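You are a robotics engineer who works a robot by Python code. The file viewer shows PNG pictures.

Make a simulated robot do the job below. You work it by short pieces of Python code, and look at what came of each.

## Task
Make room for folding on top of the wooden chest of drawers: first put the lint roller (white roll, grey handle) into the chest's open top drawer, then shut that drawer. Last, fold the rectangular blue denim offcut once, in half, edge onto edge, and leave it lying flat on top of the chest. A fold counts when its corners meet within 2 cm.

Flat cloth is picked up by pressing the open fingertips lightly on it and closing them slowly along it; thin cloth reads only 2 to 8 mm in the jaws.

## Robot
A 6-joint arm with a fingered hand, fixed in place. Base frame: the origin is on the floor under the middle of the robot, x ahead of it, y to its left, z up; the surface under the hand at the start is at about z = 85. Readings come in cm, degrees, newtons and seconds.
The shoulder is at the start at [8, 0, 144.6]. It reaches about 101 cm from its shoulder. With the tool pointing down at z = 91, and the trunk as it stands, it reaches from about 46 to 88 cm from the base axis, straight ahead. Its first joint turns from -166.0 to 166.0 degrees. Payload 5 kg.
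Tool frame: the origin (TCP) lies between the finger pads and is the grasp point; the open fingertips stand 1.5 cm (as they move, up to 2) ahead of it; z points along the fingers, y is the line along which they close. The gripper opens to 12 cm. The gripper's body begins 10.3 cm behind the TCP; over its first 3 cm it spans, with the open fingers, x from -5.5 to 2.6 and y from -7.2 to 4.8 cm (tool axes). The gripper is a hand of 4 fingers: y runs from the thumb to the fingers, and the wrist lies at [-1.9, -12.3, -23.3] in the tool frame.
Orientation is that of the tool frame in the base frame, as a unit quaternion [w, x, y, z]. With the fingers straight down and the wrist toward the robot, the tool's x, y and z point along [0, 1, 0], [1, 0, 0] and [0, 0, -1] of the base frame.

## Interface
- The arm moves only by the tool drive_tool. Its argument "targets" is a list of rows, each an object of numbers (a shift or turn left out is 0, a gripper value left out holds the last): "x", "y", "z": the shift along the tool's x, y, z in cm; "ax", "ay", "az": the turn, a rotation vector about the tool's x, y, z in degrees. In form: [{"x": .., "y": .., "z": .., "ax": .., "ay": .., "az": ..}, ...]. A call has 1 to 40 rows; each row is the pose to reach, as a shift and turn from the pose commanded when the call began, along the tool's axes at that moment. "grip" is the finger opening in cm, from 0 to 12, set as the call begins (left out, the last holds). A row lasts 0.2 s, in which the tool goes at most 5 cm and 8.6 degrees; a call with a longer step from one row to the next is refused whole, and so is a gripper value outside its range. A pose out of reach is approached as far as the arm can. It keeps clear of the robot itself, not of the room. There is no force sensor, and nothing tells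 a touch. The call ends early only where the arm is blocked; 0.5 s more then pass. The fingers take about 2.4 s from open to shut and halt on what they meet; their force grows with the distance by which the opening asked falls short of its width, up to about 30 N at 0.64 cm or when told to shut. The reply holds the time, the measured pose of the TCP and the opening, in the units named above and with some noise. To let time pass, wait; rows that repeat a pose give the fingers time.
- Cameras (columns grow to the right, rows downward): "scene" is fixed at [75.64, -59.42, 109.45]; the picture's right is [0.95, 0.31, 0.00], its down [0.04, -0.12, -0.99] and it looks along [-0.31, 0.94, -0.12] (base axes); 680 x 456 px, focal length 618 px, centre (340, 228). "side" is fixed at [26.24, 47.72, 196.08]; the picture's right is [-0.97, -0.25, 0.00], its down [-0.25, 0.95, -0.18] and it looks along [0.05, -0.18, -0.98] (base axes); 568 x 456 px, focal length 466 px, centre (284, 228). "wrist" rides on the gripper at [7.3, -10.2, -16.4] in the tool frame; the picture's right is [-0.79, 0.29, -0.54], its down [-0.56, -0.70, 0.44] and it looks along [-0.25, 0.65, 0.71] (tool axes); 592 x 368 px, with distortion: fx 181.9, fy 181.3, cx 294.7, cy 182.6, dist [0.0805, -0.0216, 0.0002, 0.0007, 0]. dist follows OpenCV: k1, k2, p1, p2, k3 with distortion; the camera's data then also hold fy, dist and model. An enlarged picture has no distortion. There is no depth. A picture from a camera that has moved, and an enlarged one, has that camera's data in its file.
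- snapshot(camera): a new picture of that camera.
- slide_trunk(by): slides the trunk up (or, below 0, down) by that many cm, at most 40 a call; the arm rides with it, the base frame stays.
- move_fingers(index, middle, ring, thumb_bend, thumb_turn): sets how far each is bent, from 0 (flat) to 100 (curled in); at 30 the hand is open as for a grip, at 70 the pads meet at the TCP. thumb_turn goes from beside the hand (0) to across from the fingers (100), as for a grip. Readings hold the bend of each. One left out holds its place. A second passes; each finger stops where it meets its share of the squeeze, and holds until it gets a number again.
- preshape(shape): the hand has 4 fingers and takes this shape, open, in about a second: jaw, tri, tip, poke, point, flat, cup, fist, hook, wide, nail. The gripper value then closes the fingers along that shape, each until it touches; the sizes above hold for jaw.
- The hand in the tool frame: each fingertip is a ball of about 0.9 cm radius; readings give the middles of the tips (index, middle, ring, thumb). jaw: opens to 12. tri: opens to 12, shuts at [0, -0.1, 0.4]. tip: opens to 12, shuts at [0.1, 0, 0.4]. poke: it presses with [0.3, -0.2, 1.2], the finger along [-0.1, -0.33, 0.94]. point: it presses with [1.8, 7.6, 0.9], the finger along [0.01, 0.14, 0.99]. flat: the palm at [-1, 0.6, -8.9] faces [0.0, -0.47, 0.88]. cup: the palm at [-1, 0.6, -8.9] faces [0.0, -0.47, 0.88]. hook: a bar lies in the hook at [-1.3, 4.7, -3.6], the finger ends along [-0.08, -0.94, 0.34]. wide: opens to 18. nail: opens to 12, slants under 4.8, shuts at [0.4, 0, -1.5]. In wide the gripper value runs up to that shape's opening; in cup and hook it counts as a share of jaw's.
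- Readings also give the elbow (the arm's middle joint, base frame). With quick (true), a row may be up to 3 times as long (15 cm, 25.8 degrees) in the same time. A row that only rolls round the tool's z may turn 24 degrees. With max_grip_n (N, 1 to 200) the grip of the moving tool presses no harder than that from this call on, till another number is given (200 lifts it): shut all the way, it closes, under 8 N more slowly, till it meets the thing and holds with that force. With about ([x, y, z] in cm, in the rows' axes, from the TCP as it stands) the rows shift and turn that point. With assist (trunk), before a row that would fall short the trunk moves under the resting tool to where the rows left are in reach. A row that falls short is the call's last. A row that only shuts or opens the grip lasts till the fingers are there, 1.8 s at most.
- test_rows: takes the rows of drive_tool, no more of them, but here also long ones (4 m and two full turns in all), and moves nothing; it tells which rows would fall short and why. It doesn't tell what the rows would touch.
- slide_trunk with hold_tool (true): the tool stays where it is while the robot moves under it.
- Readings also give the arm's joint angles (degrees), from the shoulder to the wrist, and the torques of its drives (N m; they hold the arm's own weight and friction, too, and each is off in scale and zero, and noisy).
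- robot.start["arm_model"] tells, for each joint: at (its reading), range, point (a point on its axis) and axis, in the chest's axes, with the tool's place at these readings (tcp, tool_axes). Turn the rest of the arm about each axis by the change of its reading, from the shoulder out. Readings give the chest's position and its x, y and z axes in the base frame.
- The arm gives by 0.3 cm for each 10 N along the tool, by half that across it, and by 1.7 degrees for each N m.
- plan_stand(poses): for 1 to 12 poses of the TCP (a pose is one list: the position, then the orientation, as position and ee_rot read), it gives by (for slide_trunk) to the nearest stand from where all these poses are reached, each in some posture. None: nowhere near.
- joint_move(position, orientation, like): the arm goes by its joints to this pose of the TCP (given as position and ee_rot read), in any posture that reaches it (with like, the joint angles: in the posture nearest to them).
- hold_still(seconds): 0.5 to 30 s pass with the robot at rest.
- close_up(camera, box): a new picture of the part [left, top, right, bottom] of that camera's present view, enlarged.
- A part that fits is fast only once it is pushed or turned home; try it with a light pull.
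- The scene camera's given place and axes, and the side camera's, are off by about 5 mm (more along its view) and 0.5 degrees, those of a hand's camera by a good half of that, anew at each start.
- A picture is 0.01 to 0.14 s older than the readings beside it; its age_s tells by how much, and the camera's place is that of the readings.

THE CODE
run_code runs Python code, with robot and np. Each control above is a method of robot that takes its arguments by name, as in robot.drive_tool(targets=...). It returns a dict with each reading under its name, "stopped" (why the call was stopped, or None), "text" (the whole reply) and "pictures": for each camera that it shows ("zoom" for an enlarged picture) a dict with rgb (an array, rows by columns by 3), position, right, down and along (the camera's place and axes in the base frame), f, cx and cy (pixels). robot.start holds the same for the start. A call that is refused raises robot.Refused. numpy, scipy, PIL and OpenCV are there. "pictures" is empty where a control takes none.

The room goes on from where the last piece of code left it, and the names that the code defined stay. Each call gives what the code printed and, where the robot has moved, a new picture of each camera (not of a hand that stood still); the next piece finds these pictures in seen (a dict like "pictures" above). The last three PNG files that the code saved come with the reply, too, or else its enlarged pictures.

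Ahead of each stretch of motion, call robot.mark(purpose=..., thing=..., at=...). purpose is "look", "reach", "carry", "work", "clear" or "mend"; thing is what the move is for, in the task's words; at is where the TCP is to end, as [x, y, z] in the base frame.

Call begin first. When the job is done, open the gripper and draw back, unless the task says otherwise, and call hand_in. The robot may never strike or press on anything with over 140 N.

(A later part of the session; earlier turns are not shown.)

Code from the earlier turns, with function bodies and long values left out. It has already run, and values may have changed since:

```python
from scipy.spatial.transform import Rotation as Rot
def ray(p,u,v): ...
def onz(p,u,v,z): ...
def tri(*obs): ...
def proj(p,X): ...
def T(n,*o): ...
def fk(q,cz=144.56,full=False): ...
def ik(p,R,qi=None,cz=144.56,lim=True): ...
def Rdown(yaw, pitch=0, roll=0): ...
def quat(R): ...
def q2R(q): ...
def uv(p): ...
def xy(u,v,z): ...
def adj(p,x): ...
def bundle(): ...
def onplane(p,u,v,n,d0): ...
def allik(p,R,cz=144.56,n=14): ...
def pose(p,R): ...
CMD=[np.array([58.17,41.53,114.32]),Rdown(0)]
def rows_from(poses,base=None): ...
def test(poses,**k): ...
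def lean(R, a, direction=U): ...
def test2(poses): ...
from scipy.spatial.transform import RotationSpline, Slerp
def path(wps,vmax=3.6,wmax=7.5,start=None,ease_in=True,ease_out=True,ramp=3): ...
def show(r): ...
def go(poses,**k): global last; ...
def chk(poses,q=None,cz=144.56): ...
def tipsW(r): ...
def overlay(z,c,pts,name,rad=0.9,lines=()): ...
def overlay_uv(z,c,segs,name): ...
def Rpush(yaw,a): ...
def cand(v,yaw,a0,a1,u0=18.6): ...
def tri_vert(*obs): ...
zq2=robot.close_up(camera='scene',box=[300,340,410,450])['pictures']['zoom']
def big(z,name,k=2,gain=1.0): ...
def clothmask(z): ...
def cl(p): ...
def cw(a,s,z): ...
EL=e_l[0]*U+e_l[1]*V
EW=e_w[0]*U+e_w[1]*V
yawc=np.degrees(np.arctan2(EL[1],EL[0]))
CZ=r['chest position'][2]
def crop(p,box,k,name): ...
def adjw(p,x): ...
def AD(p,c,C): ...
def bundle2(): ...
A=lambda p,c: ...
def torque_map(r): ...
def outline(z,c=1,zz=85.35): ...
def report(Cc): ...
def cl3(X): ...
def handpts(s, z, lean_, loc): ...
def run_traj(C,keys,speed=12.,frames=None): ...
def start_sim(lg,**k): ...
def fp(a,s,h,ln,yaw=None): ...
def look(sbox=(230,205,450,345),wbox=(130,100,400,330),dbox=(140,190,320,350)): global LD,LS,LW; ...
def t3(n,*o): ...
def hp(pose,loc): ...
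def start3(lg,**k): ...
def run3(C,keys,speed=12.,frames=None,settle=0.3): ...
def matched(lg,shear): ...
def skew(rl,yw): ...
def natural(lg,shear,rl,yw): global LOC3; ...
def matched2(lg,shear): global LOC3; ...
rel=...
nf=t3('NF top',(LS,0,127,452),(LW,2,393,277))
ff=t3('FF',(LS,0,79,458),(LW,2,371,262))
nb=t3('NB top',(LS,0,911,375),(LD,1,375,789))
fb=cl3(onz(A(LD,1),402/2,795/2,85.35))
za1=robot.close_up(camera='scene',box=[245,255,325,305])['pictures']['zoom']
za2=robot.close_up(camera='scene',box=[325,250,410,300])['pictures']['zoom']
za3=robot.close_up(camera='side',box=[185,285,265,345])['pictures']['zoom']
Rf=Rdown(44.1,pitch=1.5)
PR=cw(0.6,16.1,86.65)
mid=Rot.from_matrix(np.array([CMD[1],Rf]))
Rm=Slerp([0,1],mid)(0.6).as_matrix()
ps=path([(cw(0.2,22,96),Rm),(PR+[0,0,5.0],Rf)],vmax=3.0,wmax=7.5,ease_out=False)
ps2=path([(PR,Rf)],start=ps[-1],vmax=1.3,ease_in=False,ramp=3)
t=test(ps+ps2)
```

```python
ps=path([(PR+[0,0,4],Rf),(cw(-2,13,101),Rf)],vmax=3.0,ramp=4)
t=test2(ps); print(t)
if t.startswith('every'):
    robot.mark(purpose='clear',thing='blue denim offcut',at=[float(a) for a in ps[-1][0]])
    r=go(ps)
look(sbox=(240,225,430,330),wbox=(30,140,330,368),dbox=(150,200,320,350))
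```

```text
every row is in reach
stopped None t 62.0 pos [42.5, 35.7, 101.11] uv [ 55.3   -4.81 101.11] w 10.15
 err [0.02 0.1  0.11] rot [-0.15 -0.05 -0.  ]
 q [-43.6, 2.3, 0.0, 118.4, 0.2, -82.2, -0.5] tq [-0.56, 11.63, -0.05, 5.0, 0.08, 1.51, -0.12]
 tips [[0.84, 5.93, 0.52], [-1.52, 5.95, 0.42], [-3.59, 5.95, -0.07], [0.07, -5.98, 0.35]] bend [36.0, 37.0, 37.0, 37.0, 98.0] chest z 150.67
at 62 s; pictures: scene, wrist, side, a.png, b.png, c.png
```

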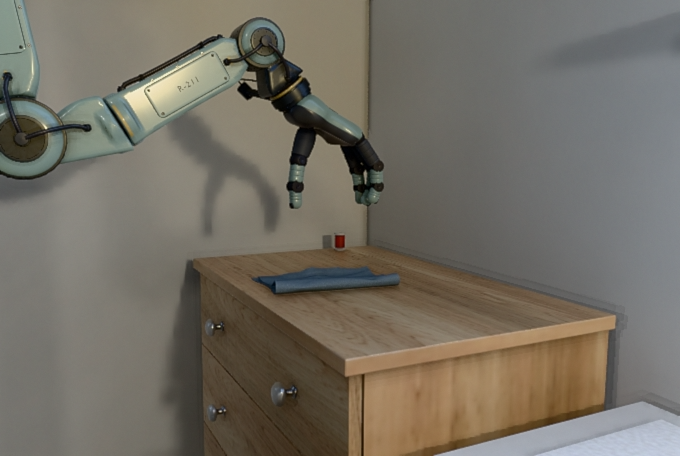

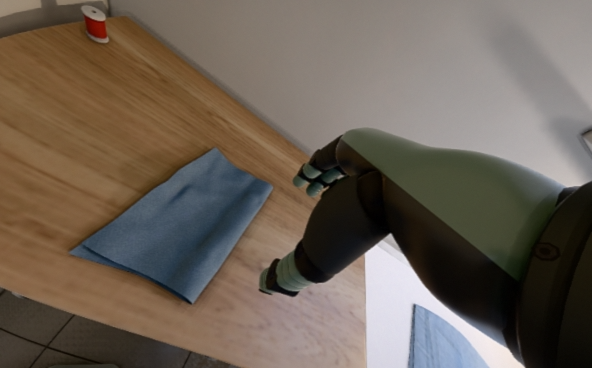

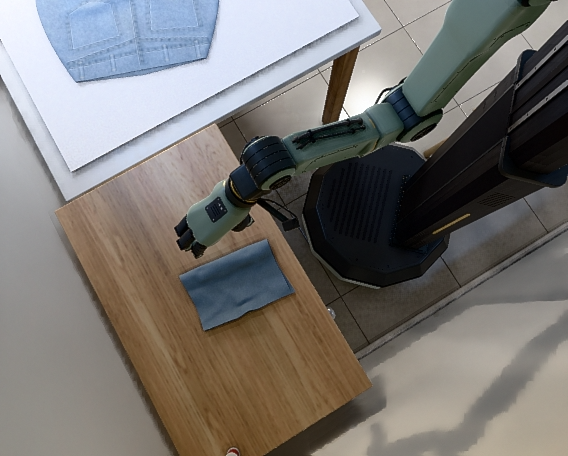

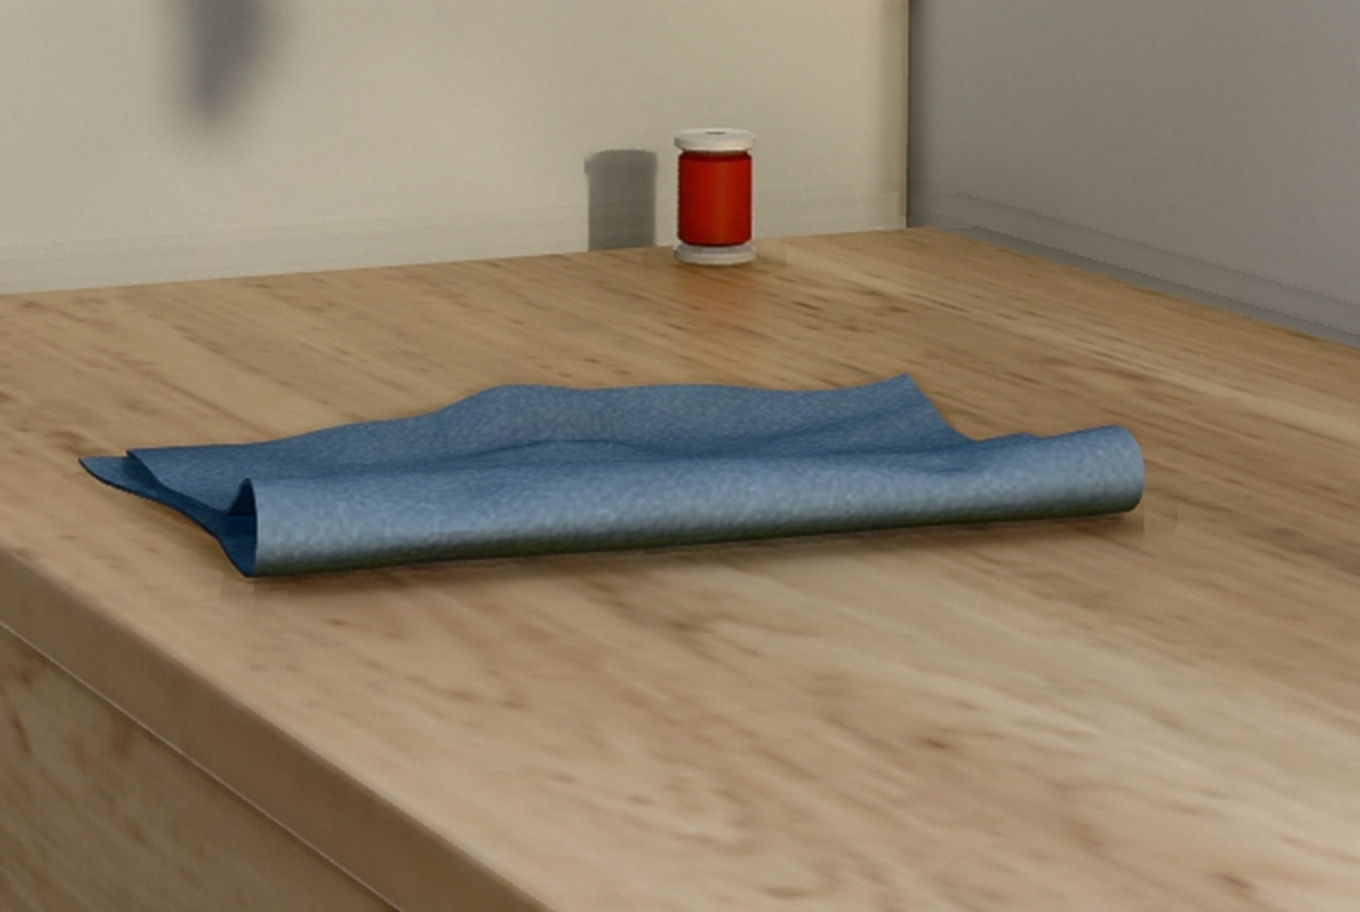

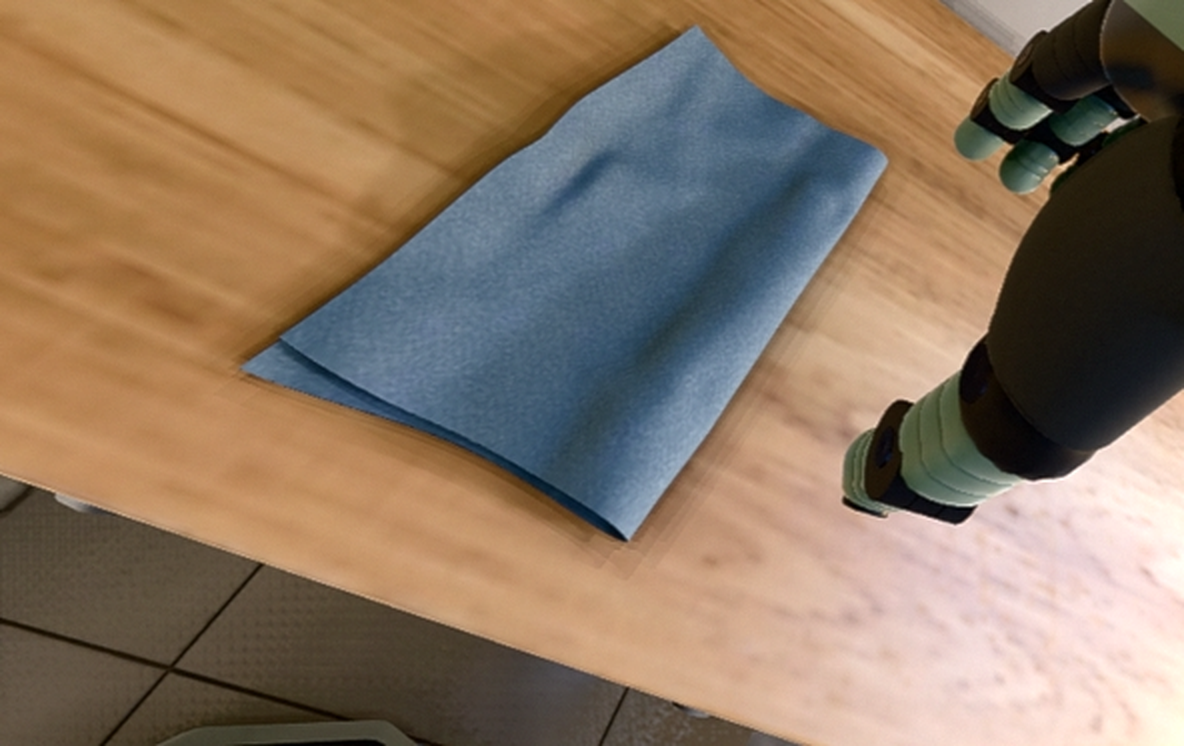

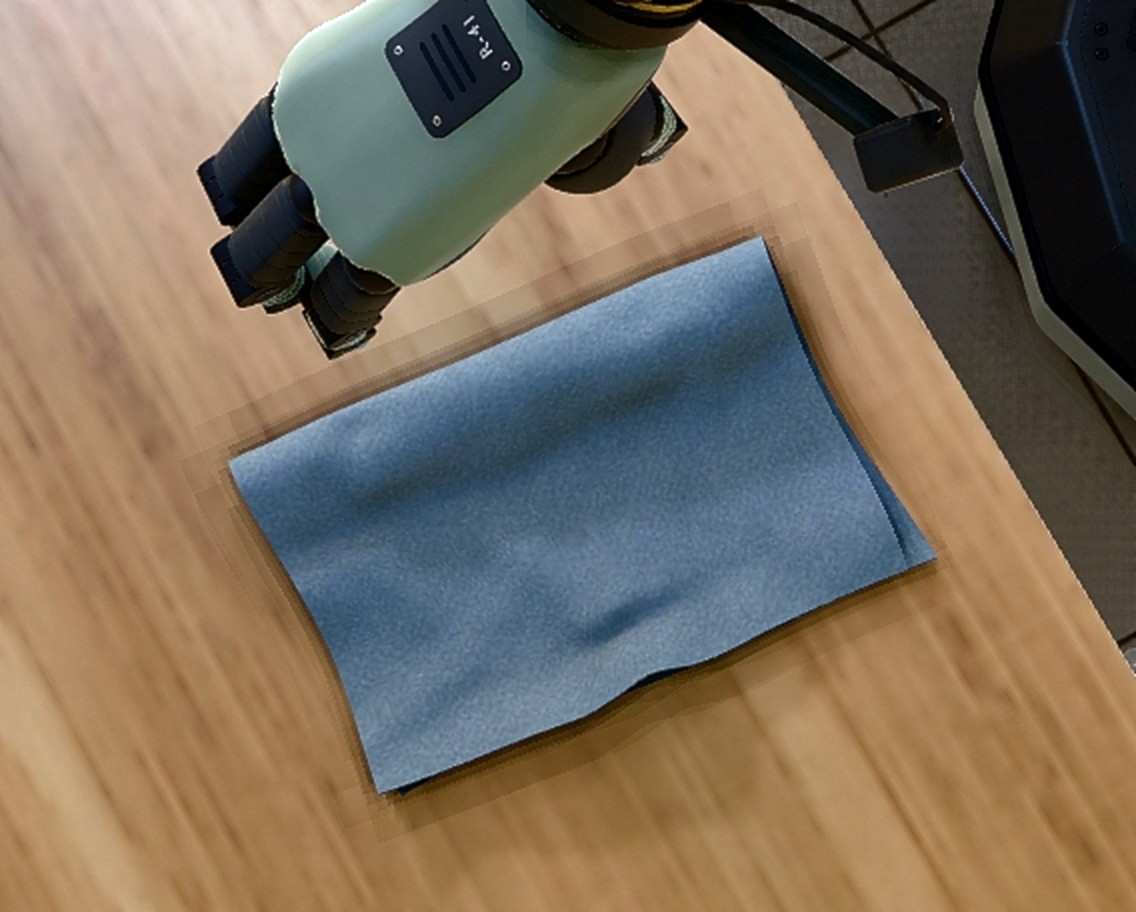

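```python
nf=t3('NF top',(LS,0,127,451),(LW,2,279,338),(LD,1,907,568))
ff=t3('FF',(LS,0,79,458),(LW,2,241,370),(LD,1,936,558))
nb=t3('NB top',(LS,0,907,374),(LD,1,378,794),(LW,2,696,25))
fb=cl3(onz(A(LD,1),402/2,796/2,85.35)); print('FB',fb)
print('gaps',np.linalg.norm(nf-ff),np.linalg.norm(nb-fb))
for pt in [(1120,426)]: print('loop back',cl3(onplane(A(LS,0),pt[0]/2,pt[1]/2,EW,cw(11.7,0,0)@EW)))
for pt in [(248,479)]: print('loop front',cl3(onplane(A(LS,0),pt[0]/2,pt[1]/2,EW,cw(-10.5,0,0)@EW)))
print('loop mid',cl3(onplane(A(LS,0),700/2,455/2,EL,cw(0,16.2,0)@EL)))
zq4=robot.close_up(camera='scene',box=[300,340,410,450])['pictures']['zoom']
zq5=robot.close_up(camera='scene',box=[170,240,400,456])['pictures']['zoom']
print('drawer picture change since the push',np.abs(zq4['rgb'].astype(int)-zq2['rgb']).mean())
```

```text
NF top [-10.06  29.2    0.54] [0.01 0.04 0.04]
FF [-11.27  29.29   0.4 ] [0.05 0.09 0.1 ]
NB top [11.67 28.01  1.3 ] [0.06 0.09 0.08]
FB [11.14 28.45  0.23]
gaps 1.22542137545273 1.2734525606221179
loop back [11.7  15.47  2.25]
loop front [-10.5   16.38   2.4 ]
loop mid [ 0.73 16.2   2.18]
drawer picture change since the push 1.4421009631922945
at 62 s; pictures: 184_zoom.png, 185_zoom.png
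```

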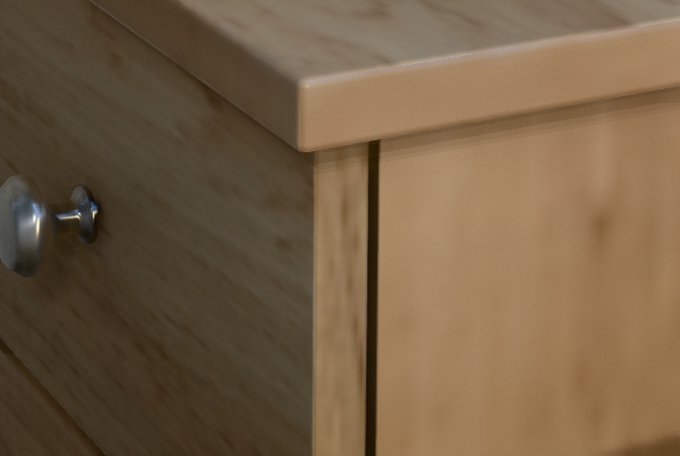

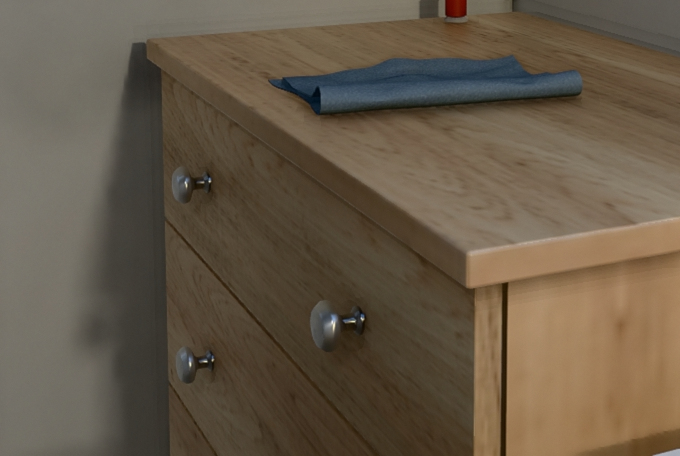

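Request:
hand_in()

```text
Handed in.
```

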